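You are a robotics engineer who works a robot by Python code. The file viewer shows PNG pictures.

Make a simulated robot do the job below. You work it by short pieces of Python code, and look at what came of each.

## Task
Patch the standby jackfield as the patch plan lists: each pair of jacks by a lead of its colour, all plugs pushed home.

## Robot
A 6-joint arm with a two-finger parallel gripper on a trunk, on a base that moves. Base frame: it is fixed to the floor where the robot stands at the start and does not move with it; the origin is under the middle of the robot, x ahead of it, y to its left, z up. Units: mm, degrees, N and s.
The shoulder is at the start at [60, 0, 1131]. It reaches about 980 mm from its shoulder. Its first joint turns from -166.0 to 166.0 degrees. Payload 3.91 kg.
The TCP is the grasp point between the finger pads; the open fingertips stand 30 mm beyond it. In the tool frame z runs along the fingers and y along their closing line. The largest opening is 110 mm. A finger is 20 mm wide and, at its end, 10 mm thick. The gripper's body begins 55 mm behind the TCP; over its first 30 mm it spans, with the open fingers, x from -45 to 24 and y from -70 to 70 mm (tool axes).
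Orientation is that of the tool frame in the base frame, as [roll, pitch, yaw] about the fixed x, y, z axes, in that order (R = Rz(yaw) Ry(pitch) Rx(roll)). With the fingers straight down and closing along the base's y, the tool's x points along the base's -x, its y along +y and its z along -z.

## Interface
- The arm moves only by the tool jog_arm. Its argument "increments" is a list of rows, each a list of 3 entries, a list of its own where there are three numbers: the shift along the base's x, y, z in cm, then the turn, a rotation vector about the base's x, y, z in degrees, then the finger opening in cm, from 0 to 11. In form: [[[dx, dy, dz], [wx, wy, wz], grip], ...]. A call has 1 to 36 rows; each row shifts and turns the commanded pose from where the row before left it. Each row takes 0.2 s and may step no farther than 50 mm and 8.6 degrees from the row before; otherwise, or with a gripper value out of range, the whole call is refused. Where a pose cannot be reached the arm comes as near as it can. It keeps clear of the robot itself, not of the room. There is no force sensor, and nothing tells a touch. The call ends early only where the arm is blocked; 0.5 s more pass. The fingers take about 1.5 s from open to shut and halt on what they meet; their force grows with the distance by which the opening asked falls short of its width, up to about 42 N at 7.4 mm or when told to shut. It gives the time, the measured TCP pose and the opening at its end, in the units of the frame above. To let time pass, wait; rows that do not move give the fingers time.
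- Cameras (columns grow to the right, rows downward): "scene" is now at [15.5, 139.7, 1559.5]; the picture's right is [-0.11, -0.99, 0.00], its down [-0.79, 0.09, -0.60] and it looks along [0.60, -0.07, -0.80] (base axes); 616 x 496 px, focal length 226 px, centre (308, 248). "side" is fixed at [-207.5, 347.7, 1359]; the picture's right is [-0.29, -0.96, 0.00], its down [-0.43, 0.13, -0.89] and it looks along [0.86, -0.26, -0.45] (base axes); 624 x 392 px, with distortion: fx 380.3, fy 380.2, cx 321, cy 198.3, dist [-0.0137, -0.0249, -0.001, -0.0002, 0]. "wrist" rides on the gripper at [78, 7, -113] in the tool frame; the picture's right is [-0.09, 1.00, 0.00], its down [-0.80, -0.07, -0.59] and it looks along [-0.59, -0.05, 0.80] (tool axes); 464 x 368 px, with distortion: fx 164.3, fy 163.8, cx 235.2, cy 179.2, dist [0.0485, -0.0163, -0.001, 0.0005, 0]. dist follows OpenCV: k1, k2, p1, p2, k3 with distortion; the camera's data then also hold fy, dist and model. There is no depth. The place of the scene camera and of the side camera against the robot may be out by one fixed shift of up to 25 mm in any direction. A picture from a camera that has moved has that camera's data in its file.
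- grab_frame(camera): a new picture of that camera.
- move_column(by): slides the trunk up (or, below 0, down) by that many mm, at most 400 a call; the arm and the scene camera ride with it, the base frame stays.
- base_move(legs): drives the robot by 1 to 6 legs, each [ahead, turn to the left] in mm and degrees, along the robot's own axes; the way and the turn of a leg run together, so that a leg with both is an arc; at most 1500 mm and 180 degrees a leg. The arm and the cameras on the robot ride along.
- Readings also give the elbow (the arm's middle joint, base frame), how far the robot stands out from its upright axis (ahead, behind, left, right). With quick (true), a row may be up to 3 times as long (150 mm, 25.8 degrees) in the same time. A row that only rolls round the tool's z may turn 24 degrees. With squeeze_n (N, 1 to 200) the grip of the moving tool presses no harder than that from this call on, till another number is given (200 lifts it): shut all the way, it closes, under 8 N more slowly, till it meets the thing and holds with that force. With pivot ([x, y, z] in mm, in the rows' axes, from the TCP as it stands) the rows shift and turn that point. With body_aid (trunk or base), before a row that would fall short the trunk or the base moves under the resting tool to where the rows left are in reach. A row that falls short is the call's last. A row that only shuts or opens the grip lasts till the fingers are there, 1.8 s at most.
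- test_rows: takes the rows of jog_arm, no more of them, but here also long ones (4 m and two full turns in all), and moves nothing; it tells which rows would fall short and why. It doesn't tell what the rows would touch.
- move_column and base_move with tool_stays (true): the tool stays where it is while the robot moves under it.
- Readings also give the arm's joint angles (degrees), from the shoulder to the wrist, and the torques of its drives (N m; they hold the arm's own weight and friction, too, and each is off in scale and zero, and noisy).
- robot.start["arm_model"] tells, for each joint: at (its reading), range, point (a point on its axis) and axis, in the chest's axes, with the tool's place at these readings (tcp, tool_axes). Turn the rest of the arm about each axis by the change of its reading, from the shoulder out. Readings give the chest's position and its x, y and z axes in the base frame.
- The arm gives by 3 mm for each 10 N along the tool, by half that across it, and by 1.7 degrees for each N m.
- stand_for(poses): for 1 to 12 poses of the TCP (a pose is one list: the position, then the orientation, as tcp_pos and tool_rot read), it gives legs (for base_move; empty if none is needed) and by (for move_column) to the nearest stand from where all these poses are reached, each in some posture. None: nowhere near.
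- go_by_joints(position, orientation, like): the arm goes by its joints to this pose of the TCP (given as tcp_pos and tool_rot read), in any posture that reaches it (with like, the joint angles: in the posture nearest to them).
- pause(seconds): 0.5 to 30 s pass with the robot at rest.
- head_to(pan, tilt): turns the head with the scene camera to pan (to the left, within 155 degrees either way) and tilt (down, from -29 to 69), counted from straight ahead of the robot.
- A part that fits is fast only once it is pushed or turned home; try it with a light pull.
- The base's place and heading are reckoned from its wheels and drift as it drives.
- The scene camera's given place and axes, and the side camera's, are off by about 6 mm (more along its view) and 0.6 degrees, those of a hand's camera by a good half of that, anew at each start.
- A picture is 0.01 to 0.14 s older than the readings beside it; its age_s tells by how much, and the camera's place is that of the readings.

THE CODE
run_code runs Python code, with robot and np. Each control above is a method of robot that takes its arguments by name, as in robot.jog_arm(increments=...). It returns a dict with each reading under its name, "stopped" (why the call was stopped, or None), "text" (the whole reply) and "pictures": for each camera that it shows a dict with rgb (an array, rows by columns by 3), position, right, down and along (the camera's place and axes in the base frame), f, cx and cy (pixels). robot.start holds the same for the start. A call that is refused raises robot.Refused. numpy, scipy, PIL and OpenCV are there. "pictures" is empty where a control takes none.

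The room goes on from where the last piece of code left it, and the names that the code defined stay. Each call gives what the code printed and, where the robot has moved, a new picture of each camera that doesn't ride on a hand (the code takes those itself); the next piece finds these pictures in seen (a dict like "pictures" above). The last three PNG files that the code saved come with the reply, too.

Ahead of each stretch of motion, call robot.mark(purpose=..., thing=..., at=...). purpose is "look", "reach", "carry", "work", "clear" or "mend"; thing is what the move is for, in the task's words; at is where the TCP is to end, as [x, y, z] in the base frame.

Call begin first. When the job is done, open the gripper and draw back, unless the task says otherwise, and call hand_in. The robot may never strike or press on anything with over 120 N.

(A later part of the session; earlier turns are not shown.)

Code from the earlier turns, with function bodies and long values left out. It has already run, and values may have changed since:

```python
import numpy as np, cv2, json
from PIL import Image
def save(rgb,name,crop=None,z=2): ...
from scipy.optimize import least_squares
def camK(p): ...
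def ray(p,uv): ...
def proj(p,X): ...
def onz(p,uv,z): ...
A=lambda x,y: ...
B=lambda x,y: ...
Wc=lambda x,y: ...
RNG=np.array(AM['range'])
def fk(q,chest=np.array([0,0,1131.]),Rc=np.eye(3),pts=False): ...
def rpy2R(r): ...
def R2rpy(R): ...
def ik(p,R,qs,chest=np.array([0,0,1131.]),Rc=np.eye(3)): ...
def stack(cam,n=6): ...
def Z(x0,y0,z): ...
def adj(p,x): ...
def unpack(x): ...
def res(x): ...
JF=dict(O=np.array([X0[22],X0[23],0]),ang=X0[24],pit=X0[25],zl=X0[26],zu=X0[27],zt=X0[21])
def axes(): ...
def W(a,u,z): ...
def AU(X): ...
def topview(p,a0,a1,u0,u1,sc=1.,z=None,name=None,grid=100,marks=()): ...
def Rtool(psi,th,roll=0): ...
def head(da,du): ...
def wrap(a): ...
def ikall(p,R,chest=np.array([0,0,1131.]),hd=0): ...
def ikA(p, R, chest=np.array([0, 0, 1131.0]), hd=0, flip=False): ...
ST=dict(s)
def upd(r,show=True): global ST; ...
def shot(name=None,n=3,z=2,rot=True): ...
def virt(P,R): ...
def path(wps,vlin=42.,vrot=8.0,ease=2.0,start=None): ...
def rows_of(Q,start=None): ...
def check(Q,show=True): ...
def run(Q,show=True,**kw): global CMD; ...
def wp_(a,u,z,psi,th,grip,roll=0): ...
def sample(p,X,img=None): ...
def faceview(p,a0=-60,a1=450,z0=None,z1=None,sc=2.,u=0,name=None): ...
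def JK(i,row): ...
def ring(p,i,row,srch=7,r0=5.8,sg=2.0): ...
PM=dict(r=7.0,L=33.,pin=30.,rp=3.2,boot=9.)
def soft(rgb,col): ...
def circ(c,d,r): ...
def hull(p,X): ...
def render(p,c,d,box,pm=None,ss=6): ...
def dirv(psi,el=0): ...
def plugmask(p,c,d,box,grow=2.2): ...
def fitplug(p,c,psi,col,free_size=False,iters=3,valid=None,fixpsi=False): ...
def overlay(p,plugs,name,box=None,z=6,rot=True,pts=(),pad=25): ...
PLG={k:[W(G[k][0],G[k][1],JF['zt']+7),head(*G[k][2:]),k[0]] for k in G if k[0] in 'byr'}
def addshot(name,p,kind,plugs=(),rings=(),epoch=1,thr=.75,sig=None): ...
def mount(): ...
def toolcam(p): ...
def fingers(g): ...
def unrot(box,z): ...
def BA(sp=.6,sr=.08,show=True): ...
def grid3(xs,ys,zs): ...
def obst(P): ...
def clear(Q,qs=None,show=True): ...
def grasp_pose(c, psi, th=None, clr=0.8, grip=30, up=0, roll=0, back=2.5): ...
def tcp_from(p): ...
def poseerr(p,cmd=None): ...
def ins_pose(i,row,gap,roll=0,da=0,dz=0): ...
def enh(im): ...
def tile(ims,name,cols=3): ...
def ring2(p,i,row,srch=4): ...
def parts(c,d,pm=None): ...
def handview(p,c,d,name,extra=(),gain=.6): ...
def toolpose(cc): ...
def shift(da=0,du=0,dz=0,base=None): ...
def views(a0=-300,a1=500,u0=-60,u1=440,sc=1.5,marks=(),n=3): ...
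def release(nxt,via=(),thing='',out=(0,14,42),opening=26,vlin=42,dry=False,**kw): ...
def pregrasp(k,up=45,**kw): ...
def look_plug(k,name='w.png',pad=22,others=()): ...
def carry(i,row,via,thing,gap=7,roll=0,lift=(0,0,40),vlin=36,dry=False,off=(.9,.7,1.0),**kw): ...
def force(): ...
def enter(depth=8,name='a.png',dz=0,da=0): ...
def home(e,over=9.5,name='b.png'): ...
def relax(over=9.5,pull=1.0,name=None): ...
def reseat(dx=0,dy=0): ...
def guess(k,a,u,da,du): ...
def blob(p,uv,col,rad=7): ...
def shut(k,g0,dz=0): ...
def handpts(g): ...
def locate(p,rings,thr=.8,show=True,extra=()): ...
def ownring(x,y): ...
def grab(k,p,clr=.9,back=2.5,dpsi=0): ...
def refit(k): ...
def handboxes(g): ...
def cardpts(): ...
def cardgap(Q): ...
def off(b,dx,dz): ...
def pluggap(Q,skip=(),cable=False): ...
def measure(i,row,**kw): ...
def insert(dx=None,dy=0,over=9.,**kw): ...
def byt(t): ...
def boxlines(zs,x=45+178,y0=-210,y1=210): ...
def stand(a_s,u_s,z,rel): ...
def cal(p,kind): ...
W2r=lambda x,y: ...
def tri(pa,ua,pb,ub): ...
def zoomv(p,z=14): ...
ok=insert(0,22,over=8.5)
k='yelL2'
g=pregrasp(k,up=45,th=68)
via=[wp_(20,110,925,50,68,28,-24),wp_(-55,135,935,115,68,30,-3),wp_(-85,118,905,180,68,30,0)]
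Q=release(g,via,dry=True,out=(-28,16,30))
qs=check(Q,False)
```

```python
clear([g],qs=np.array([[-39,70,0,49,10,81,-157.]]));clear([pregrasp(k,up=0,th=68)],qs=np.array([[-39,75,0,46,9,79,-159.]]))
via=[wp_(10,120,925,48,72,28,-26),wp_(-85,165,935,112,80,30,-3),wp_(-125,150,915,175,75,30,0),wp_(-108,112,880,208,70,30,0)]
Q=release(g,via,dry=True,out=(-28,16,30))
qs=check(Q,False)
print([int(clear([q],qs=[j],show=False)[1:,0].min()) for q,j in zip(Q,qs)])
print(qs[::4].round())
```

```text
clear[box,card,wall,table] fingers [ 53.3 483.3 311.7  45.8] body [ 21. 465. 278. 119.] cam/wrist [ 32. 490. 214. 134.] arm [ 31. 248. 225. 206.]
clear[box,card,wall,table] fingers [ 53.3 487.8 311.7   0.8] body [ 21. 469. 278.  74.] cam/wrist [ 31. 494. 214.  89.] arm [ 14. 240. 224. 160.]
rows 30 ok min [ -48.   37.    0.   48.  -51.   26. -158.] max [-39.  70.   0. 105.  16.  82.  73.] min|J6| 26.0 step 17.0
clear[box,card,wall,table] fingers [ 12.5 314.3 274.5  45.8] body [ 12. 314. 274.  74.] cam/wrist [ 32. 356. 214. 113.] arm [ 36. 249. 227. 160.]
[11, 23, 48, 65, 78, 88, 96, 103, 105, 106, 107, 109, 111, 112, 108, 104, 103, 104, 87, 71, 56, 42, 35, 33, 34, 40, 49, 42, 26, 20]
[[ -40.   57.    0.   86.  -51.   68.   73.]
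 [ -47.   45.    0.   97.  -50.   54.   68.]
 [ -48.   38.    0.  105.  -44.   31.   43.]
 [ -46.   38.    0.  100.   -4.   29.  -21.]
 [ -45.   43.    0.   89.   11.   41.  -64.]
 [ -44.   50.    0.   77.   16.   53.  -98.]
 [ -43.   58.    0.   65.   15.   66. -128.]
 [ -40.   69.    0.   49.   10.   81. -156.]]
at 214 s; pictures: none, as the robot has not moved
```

```python
r=release(g,via,thing='yellow lead, plug for DESK 3',out=(-28,16,30))
p=look_plug(k,others=('yelL1',))
Dx=cal(stack('side',2)[0],'d');im=Dx['rgb'][40:300,150:420];Image.fromarray(im).resize((270*4,260*4),Image.BICUBIC).save('a.png')
```

```text
rows 30 ok min [ -48.   37.    0.   48.  -51.   26. -158.] max [-39.  70.   0. 105.  16.  82.  73.] min|J6| 26.0 step 17.0
clear[box,card,wall,table] fingers [ 12.5 314.3 274.5  45.8] body [ 12. 314. 274.  74.] cam/wrist [ 32. 356. 214. 113.] arm [ 36. 249. 227. 160.]
t 222.0 tcp(a,u,z) [-89.22  94.02 855.3 ] err [ 1.41 -0.19 -2.3 ] [-0.06  0.08  0.2 ] grip 29.3 q [-39.3, 70.3, 0.0, 48.2, 9.0, 81.8, -158.5]
yelL2 at [-87.03 105.75 786.64] moved [-1.46  1.01] psi 219.0 was 216.9 rms 0.14
yelL1 at [-124.23  124.03  786.64] moved [-1.45  1.35] psi 218.8 was 216.9 rms 0.13
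pose err [ 2.47  0.83 -0.62] [-0.07  0.01  0.13]
at 222 s; pictures: scene, side, w.png, a.png
```

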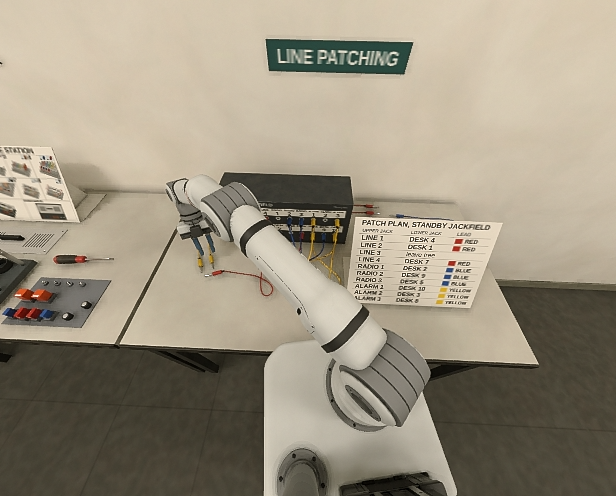

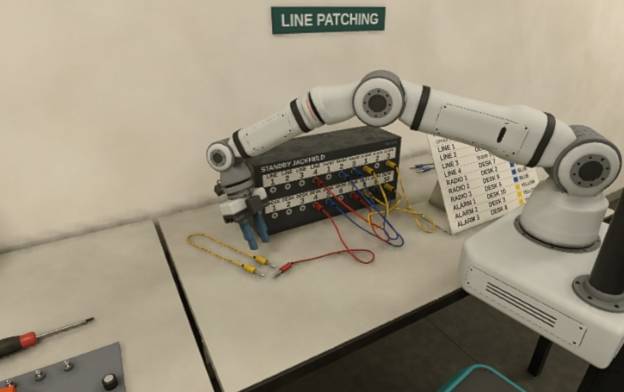

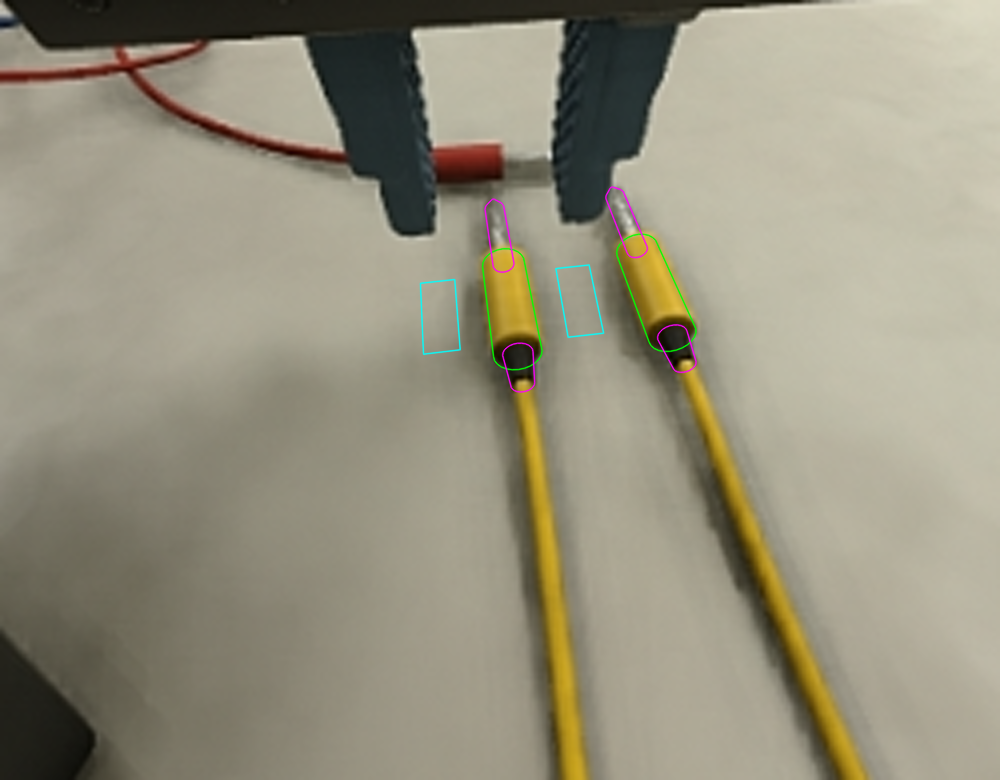

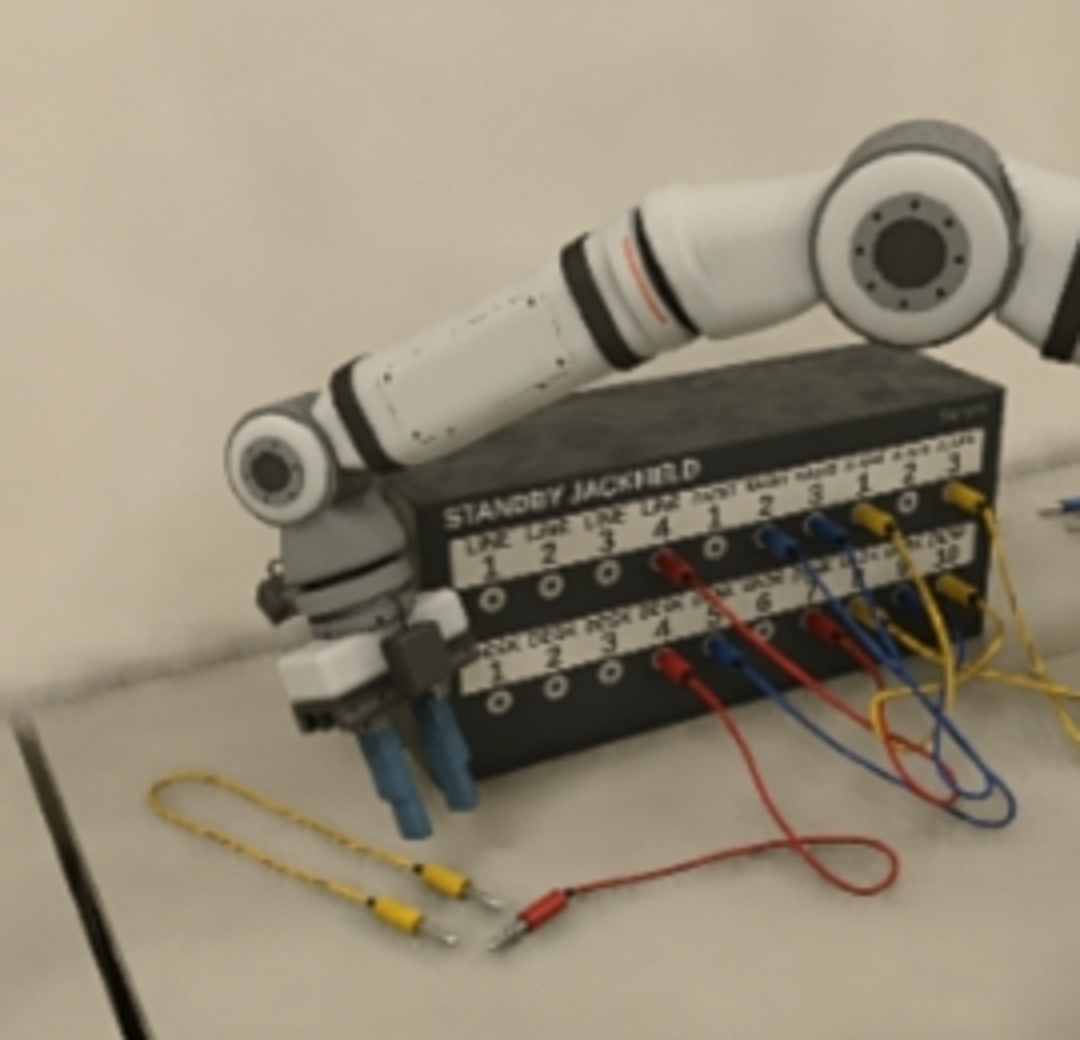

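```python
p=grab('yelL2',p)
for roll in(-20,-25,-30):
    q=ins_pose(3,'L',-31-6,roll);qo=q.copy();qo[6]=26;print(roll,pluggap([q,qo]).round(1),pluggap([q,qo],cable=True).round(1))
via=[wp_(-110,118,890,208,70,0),wp_(-125,150,930,175,75,0),wp_(-90,168,945,112,80,0,-3),wp_(0,150,925,50,75,0,-16),wp_(48,112,890,22,70,0,-25)]
Q=carry(3,'L',via,'yellow lead, plug for DESK 3',gap=9,roll=-27,off=(0,-1,0),dry=True,lift=(-3,3,35))
print(pluggap(Q).min(),pluggap(Q,cable=True).min(),len(Q))
```

```text
t 223.8 tcp(a,u,z) [-89.97  98.16 813.2 ] err [ 1.3  -0.97  0.38] [-0.06  0.08  0.03] grip 11.8 q [-39.8, 74.4, 0.0, 46.8, 8.6, 79.3, -160.2]
pose err [ 1.96  1.17 -0.32] [-0.06 -0.09 -0.02] corner z 0.71
hold [ 0.42  0.   27.73] [ 0.34  0.   27.97]
-20 [12.7 12.7] [13.1 13.1]
-25 [19.1 13.3] [20.5 20.5]
-30 [19.5 14.3] [28. 28.]
rows 30 ok min [ -48.   36.    0.   47.  -46.   28. -160.] max [-40.  74.   0. 106.  16.  81.  80.] min|J6| 28.0 step 15.0
clear[box,card,wall,table] fingers [ 45.6 340.5 307.6  10. ] body [ 26. 316. 281.  84.] cam/wrist [ 37. 357. 220.  98.] arm [ 25. 245. 232. 172.]
clear[box,card,wall,table] fingers [  4.6 356.  266.6  49.7] body [  4. 326. 266.  93.] cam/wrist [ 30. 362. 292. 127.] arm [ 89. 288. 345. 192.]
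24.17803991795592 24.616076227775803 30
at 224 s; pictures: scene, side
```

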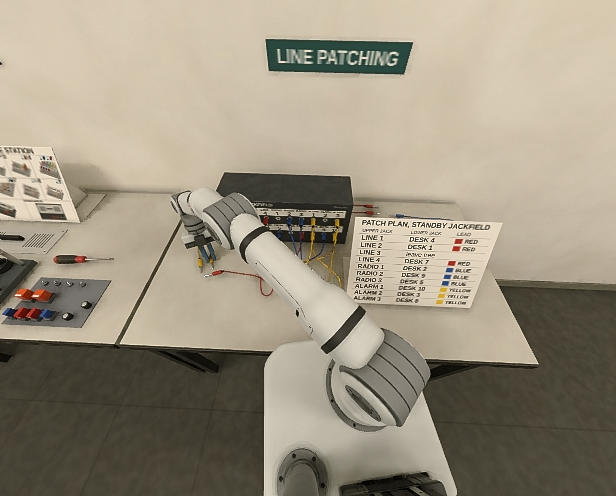

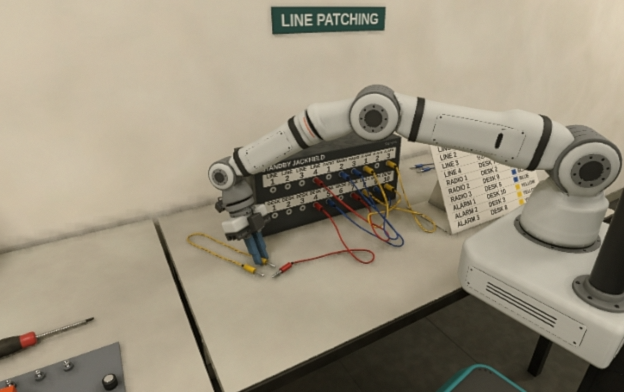

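```python
e,ax,p=carry(3,'L',via,'yellow lead, plug for DESK 3',gap=9,roll=-26,off=(0,-1,0),lift=(-3,3,35))
```

```text
rows 30 ok min [ -48.   36.    0.   47.  -46.   28. -160.] max [-40.  74.   0. 106.  16.  81.  81.] min|J6| 28.0 step 15.0
clear[box,card,wall,table] fingers [ 45.6 340.2 307.6  10. ] body [ 26. 315. 281.  84.] cam/wrist [ 37. 355. 220.  98.] arm [ 25. 245. 232. 172.]
clear[box,card,wall,table] fingers [  4.6 355.1 266.6  49.8] body [  4. 324. 266.  95.] cam/wrist [ 30. 359. 292. 128.] arm [ 89. 289. 345. 194.]
t 230.4 tcp(a,u,z) [ 73.75  63.83 862.  ] err [ 2.09  0.95 -1.13] [-0.16  0.01  0.02] grip 11.8 q [-40.6, 50.3, 0.0, 95.4, -46.2, 49.5, 80.0]
tip-jack [ 0.41  8.49 -0.61] axis [ 0.02 -0.09] rings ['L6'] hand-cmd(a,u,z) [ 0.37 -1.55 -0.83] tq [-0.71, -17.65, -0.35, -2.93, -0.41, 0.18, -0.04]
at 231 s; pictures: scene, side, a.png, w.png
```

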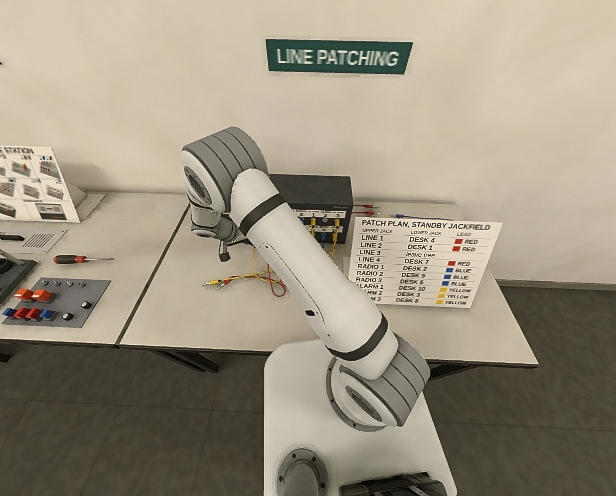

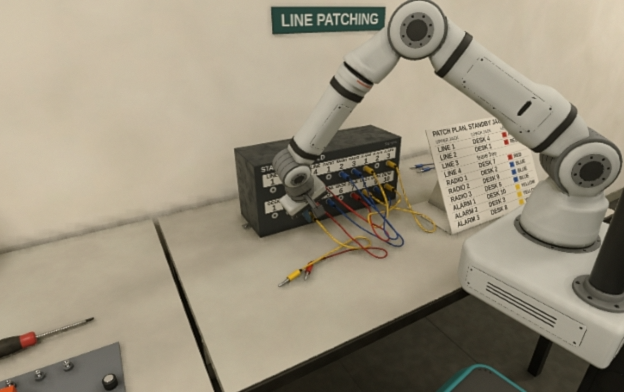

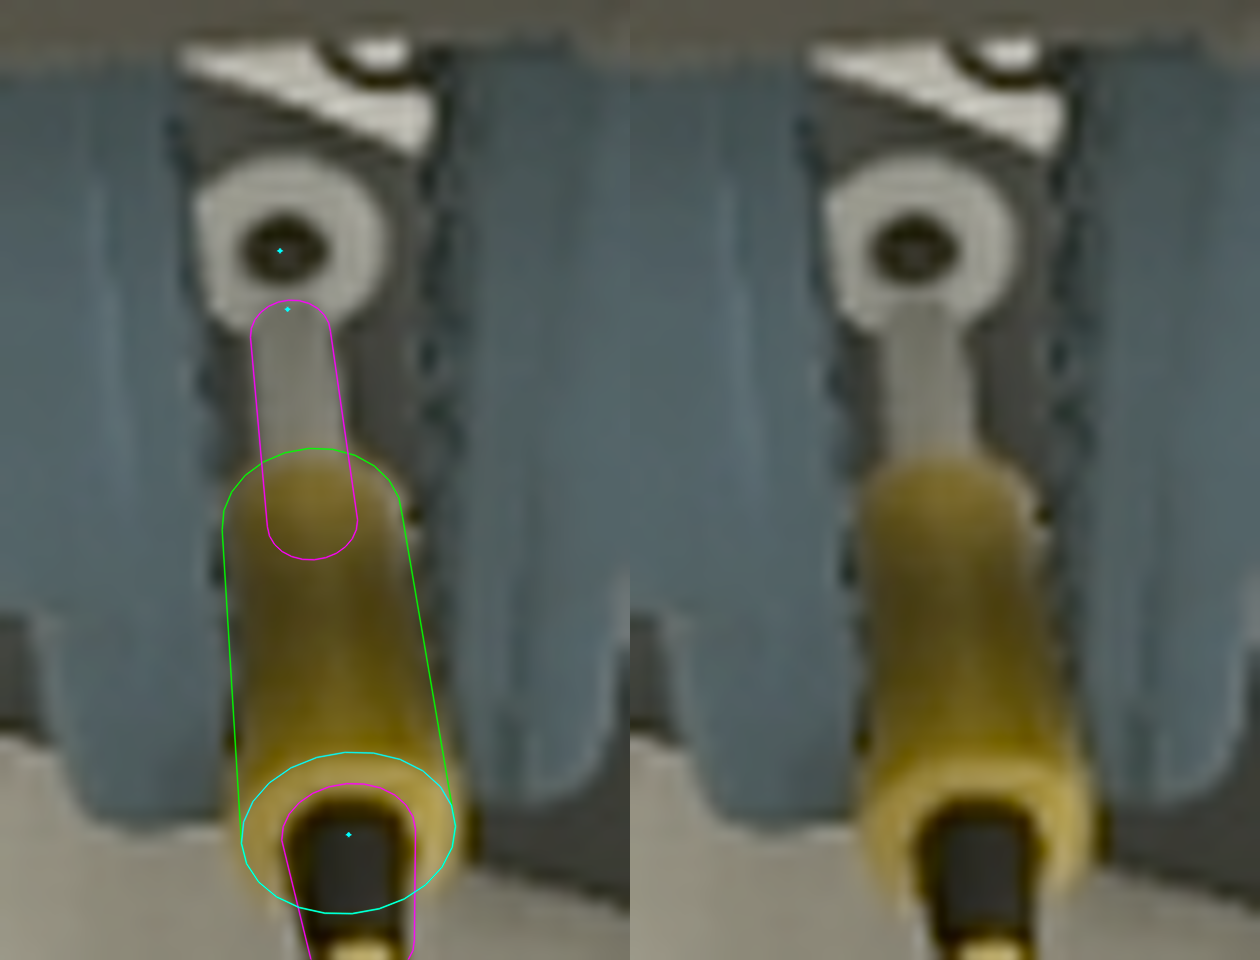

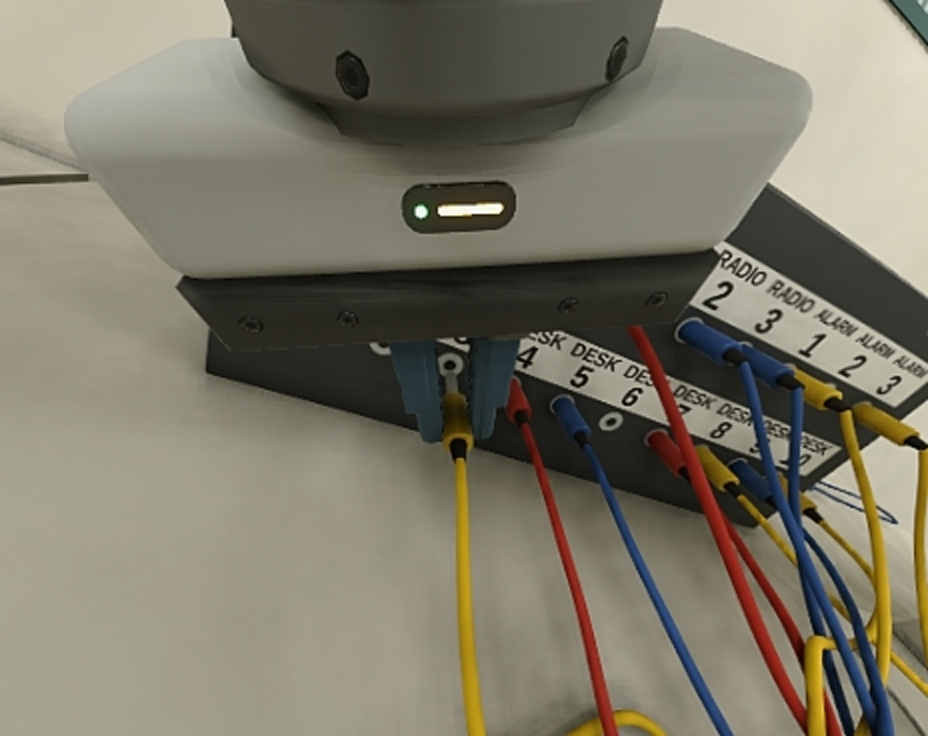

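```python
ownring(285,248)
ok=insert(0,4,over=8.5,dz=-.3)
if ok: e,ax,p=measure(3,'L',name='w.png',show=False)
Sx,Dx=views(a0=-150,a1=300,u0=0,u1=330,sc=3,n=5)
```

```text
correct -0.11202309011088118 0.675038425849334 gap 8.128337988689996
tip-jack [ 0.62 -8.73 -0.05] axis [ 0.13 -0.32] rings ['L6'] hand-cmd(a,u,z) [ 0.41 -1.88 -0.41] tq [0.49, -18.59, -0.5, -4.23, -0.64, 0.35, -0.02]
tip-jack [  0.26 -31.4    0.26] axis [ 0.27 -0.94] rings ['L6'] hand-cmd(a,u,z) [-0.05  5.43  0.51] tq [9.74, -21.01, -0.61, -8.72, -3.81, -0.19, -0.06]
lag 7.6
tip-jack [  1.03 -31.82  -0.07] axis [-0.02 -0.36] rings ['L6'] hand-cmd(a,u,z) [ 0.99 -4.29 -0.38] tq [-1.03, -19.57, -0.44, -3.61, -0.48, 0.4, -0.01]
moved on pull [ 0.76 -0.42 -0.32]
at 237 s; pictures: scene, side, w.png, a.png, b.png
```

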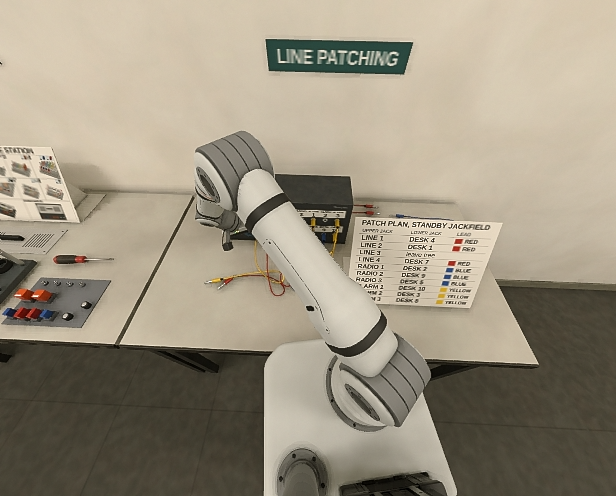

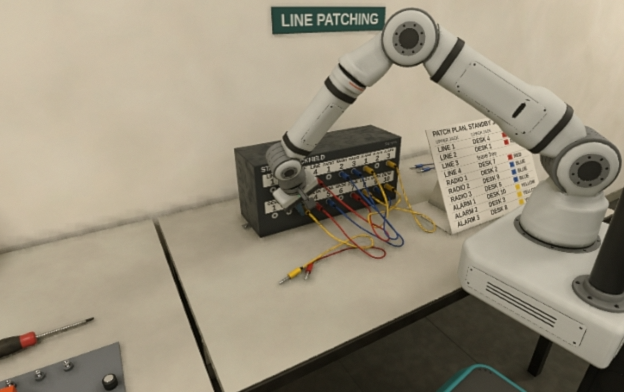

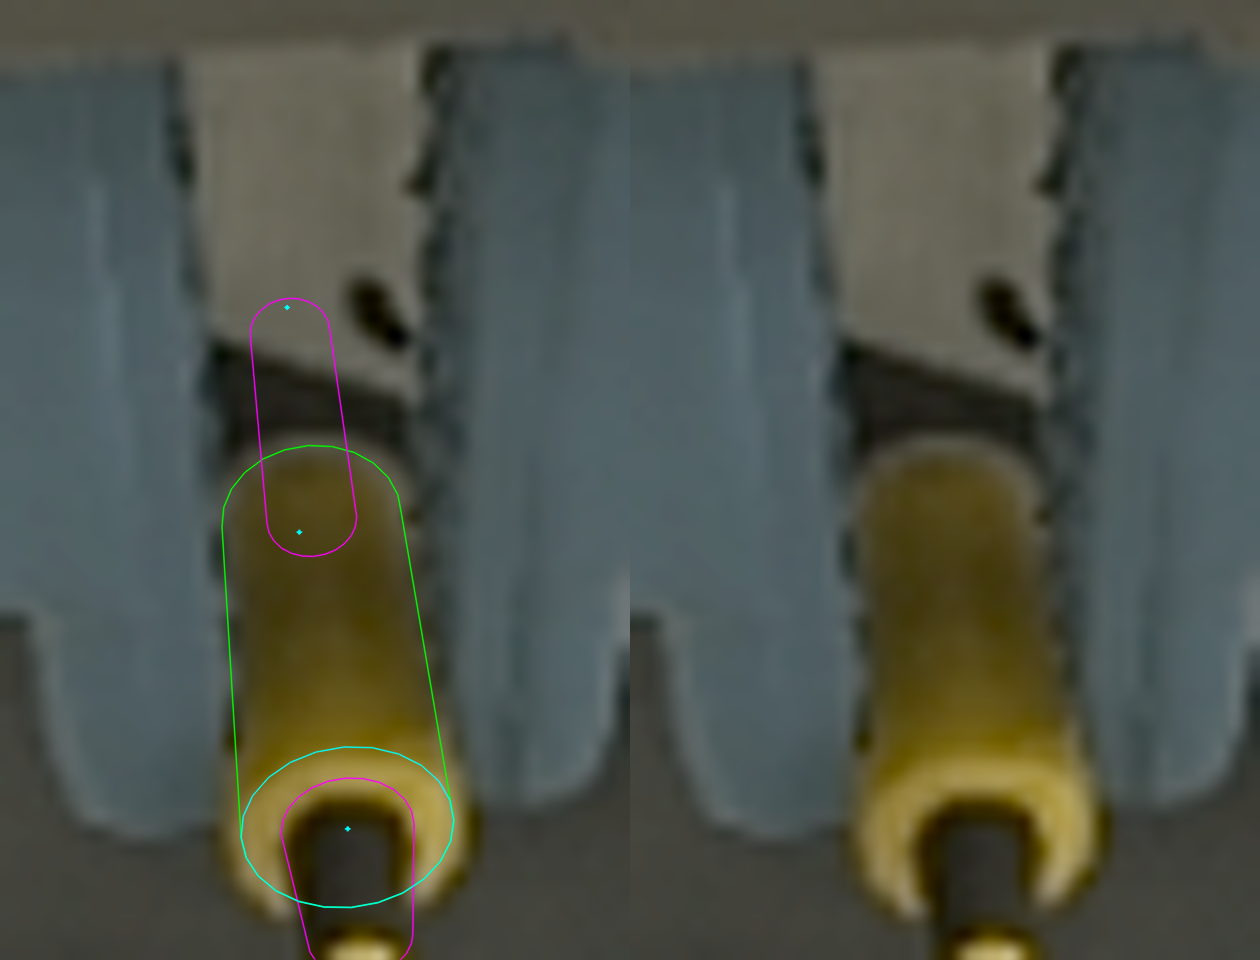

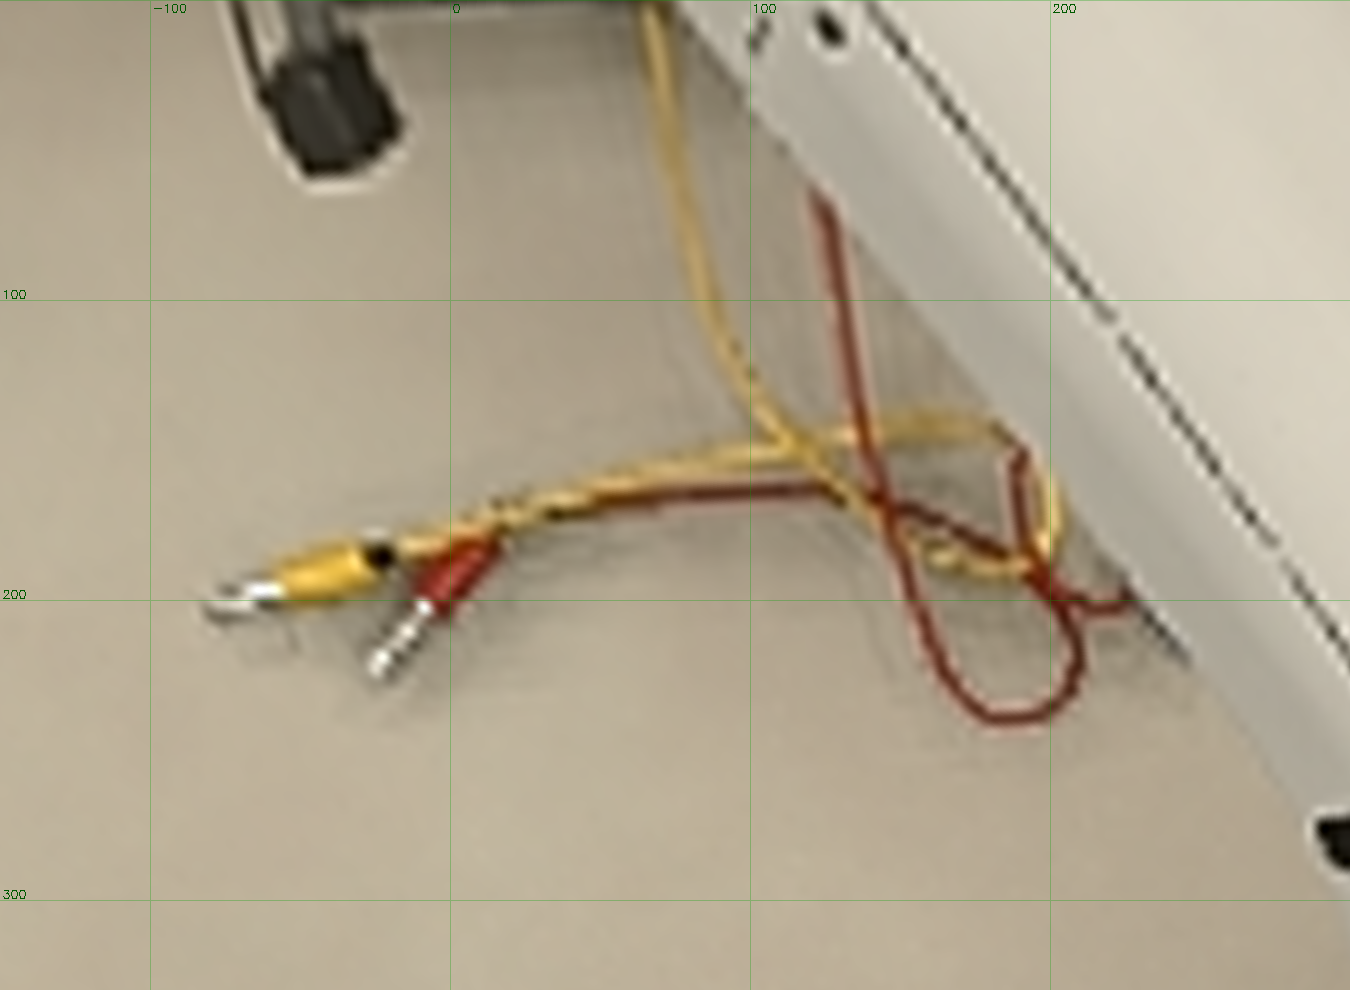

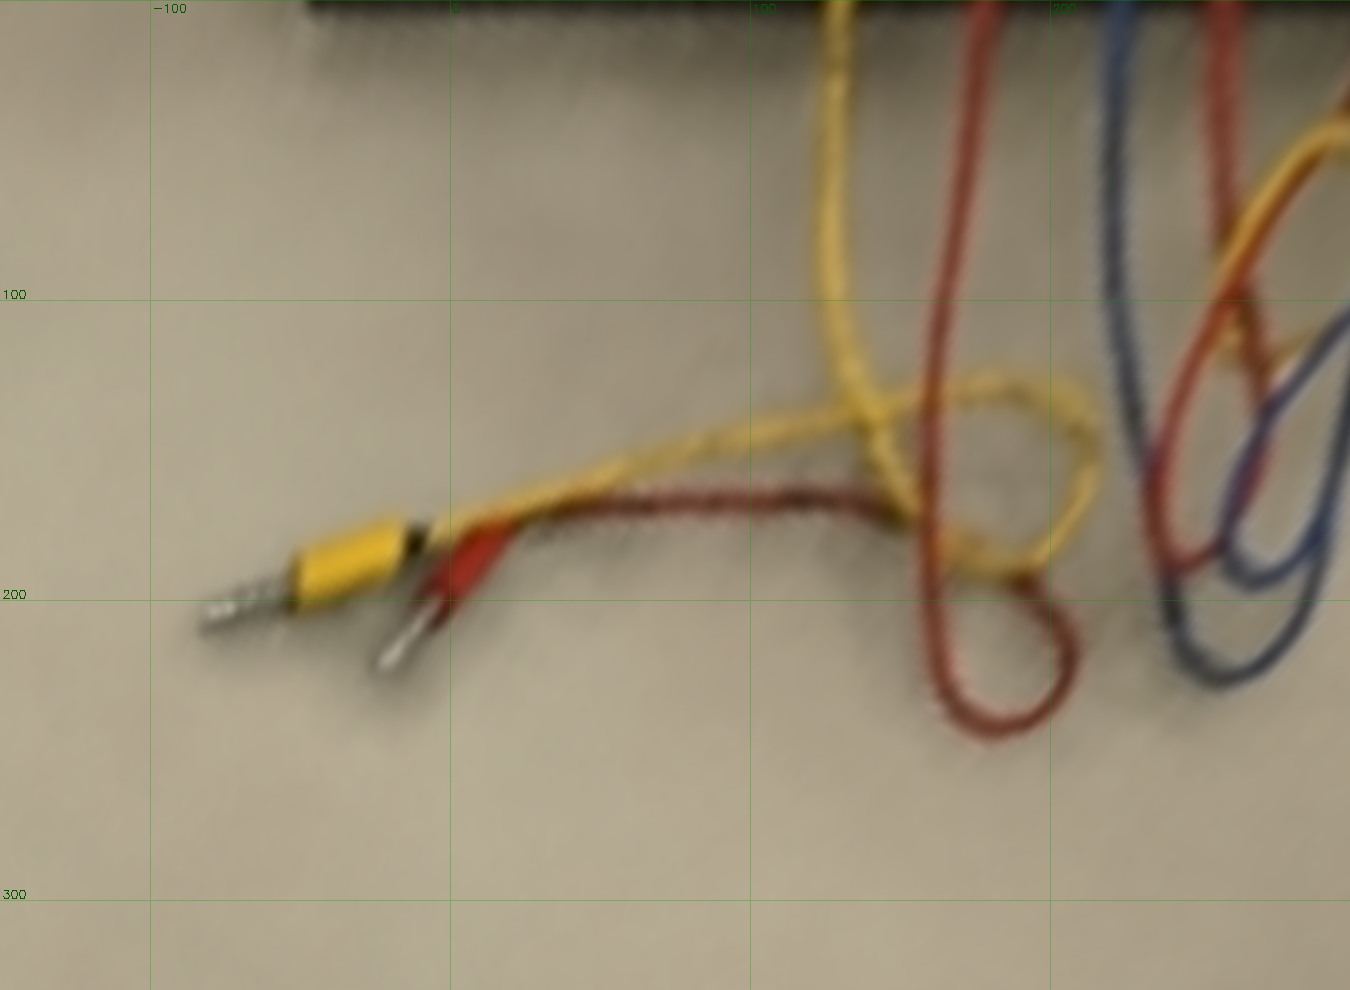

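```python
guess('yelL1',-38,190,-.96,.27);refit('yelL1');guess('redB1',3,192,-.67,.74);refit('redB1');print(PLG['yelL1'][1],PLG['redB1'][1])
k='yelL1';g=pregrasp(k,up=45,th=68,grip=27)
via=[wp_(25,105,915,50,73,26,-14),wp_(-15,160,895,98,73,27,0)]
Q=release(g,via,dry=True,out=(-17,16,36));print(pluggap(Q).min(),pluggap(Q,cable=True).min())
qs=check(Q,False);print(qs[::3].round())
```

```text
[array([-36.17, 192.43, 786.64]), array([-36.07, 191.92, 786.64])]
[array([  3.22, 190.24, 786.64]), array([  3.67, 190.73, 786.64])]
118.79269754999983 150.92619760463973
rows 17 ok min [ -42.   36.    0.   90.  -45.   16. -103.] max [-39.  52.   0. 110.  50.  54.  75.] min|J6| 16.0 step 23.0
clear[box,card,wall,table] fingers [ 12.1 343.4 274.1  45.8] body [ 12. 325. 274. 105.] cam/wrist [ 37. 296. 299. 134.] arm [ 61. 281. 311. 204.]
6.288218854257856 21.04905368841459
[[ -39.   52.    0.   90.  -45.   51.   75.]
 [ -42.   43.    0.   98.  -43.   44.   67.]
 [ -42.   38.    0.  107.  -39.   27.   45.]
 [ -40.   36.    0.  110.   -7.   16.   -5.]
 [ -39.   39.    0.  108.   27.   22.  -59.]
 [ -39.   43.    0.  108.   48.   24. -100.]]
at 237 s; pictures: none, as the robot has not moved
```

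```python
r=release(g,via,thing='yellow lead, plug for ALARM 2',out=(-17,16,36))
p=look_plug(k,others=('redB1',))
topview(cal(p,'w'),-120,220,100,300,4.0,name='a.png')
```

```text
rows 17 ok min [ -42.   36.    0.   90.  -45.   16. -103.] max [-39.  52.   0. 110.  50.  54.  75.] min|J6| 16.0 step 23.0
clear[box,card,wall,table] fingers [ 12.1 343.4 274.1  45.8] body [ 12. 325. 274. 105.] cam/wrist [ 37. 296. 299. 134.] arm [ 61. 281. 311. 204.]
t 241.4 tcp(a,u,z) [-27.06 186.6  856.9 ] err [ 2.54  1.43 -0.7 ] [-0.35  0.23 -0.04] grip 26.1 q [-38.6, 43.6, 0.0, 107.8, 49.5, 24.8, -102.7]
yelL1 at [-42.61 194.89 786.64] moved [-6.49  2.71] psi 115.4 was 118.8 rms 0.2
redB1 at [  0.86 191.83 786.64] moved [-2.59  1.35] psi 152.7 was 150.9 rms 0.21
pose err [4.54 1.98 0.26] [-0.2   0.15 -0.2 ]
at 241 s; pictures: scene, side, w.png, a.png
```

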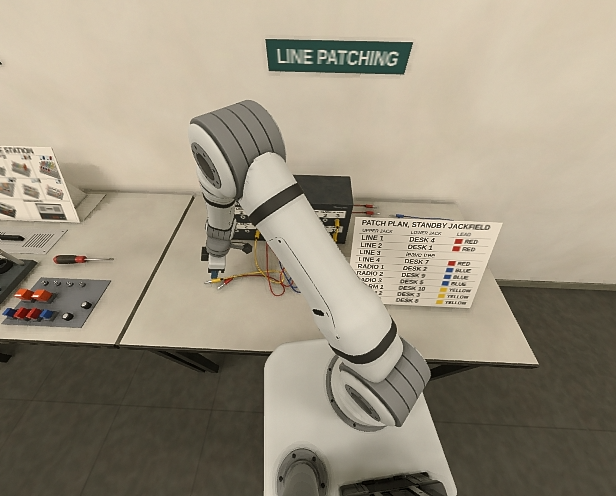

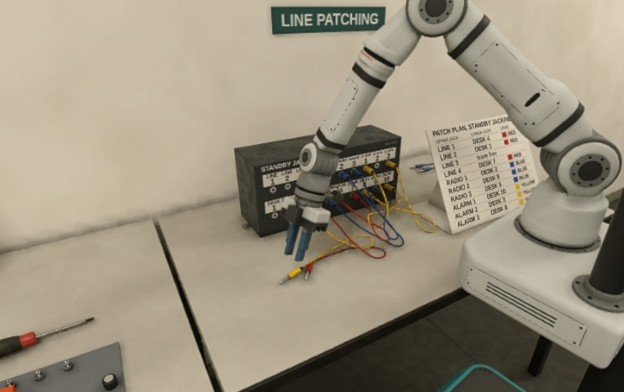

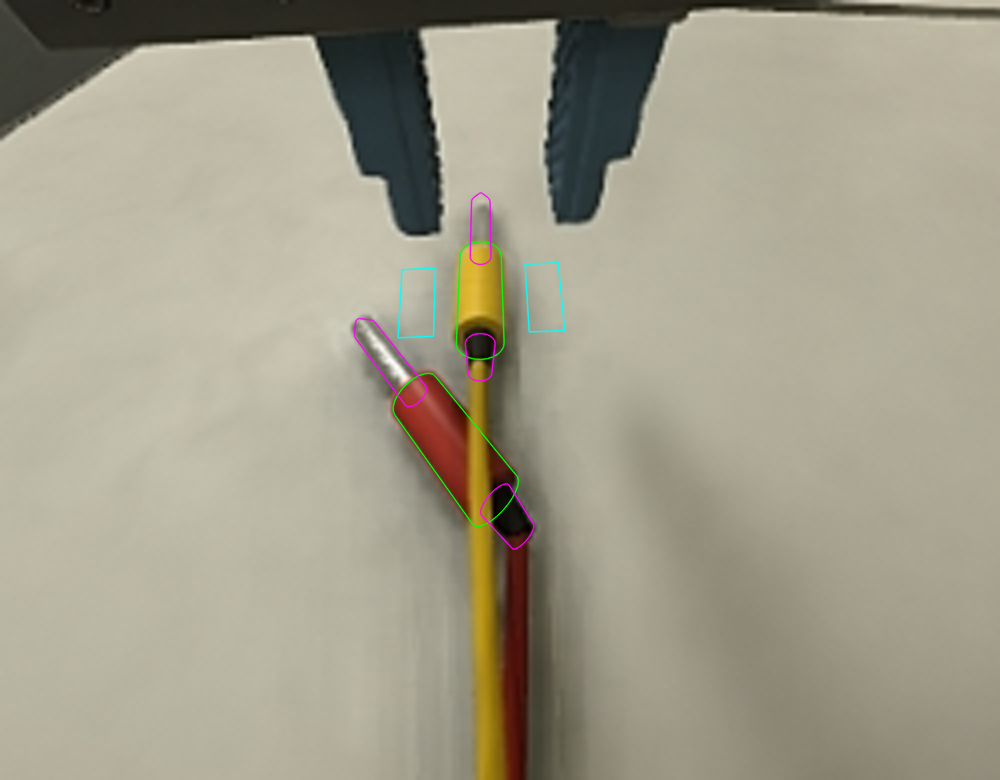

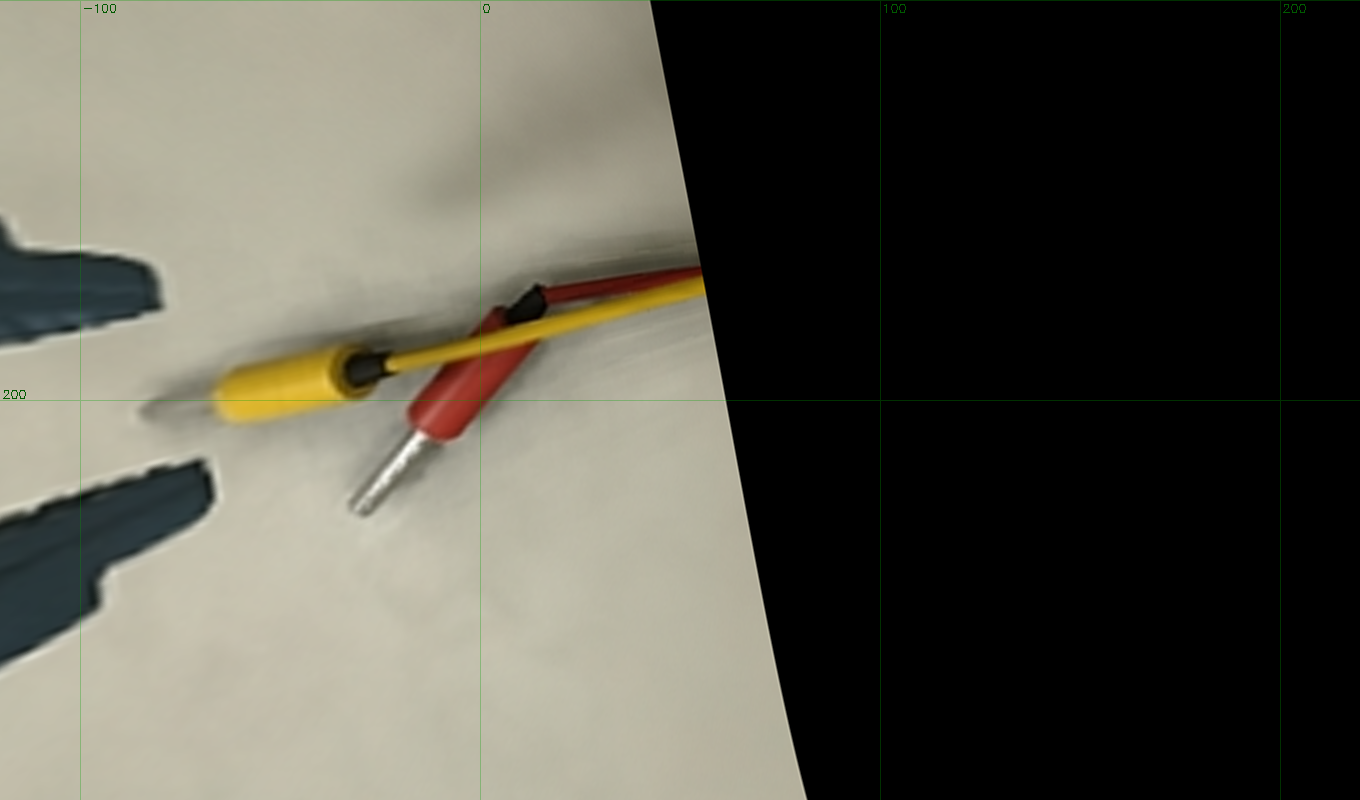

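```python
pw=shot(n=6);cw=cal(pw,'w');M=soft(cw['rgb'],'y')
def dv(psi,pit): return dirv(psi)*np.cos(np.radians(pit))-np.array([0,0,np.sin(np.radians(pit))])
def fit_t(pit,ztip=2.6):
    c=PLG['yelL1'][0].copy();psi=PLG['yelL1'][1];c[2]=JF['zt']+max(ztip+45*np.sin(np.radians(pit)),6.4+16*np.sin(np.radians(pit)))
    for it in range(4):
        uv=proj(cw,parts(c,dv(psi,pit))['s']);x0,y0=(uv.min(0)-8).astype(int);x1,y1=(uv.max(0)+9).astype(int);box=(x0,y0,x1,y1)
        m=plugmask(cw,c,dv(psi,pit),box,(5,3,2.2,2.2)[it]);T=M[y0:y1,x0:x1]
        ff=lambda x:(render(cw,c+[x[0],x[1],0],dv(psi+2*x[2],pit),box,PM)-T)[m]
        jac=lambda x:np.array([(ff(x+e*.4)-ff(x-e*.4))/.8 for e in np.eye(3)]).T
        r=least_squares(ff,np.zeros(3),jac,max_nfev=15);c=c+[r.x[0],r.x[1],0];psi+=2*r.x[2]
    return c,psi,np.sqrt(np.mean(r.fun**2))
ims=[]
for pit in(4,7,10,13):
    c,psi,rms=fit_t(pit);print(pit,AU(c),round(psi,1),round(rms,3));uv=proj(cw,c[None])[0]
    ims.append(overlay(cw,[(c,dv(psi,pit))],None,box=(int(uv[0])-12,int(uv[1])-28,int(uv[0])+12,int(uv[1])+32),z=13))
ims.append(overlay(cw,[],None,box=(int(uv[0])-12,int(uv[1])-28,int(uv[0])+12,int(uv[1])+32),z=13))
Image.fromarray(np.hstack(ims)).save('a.png')
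Dx=cal(stack('side',8)[0],'d')
Image.fromarray(np.vstack([np.hstack([overlay(Dx,[(fit_t(pit)[0],dv(115.4,pit))],None,box=(272,255,322,295),z=13,rot=False) for pit in pp]) for pp in((4,7),(10,13))])).save('b.png')
```

```text
4 [-41.31 194.54 787.75] 115.4 0.189
7 [-40.22 194.25 788.59] 115.5 0.19
10 [-38.4  193.73 790.65] 115.7 0.204
13 [-36.18 193.1  792.96] 115.9 0.226
at 241 s; pictures: a.png, b.png
```

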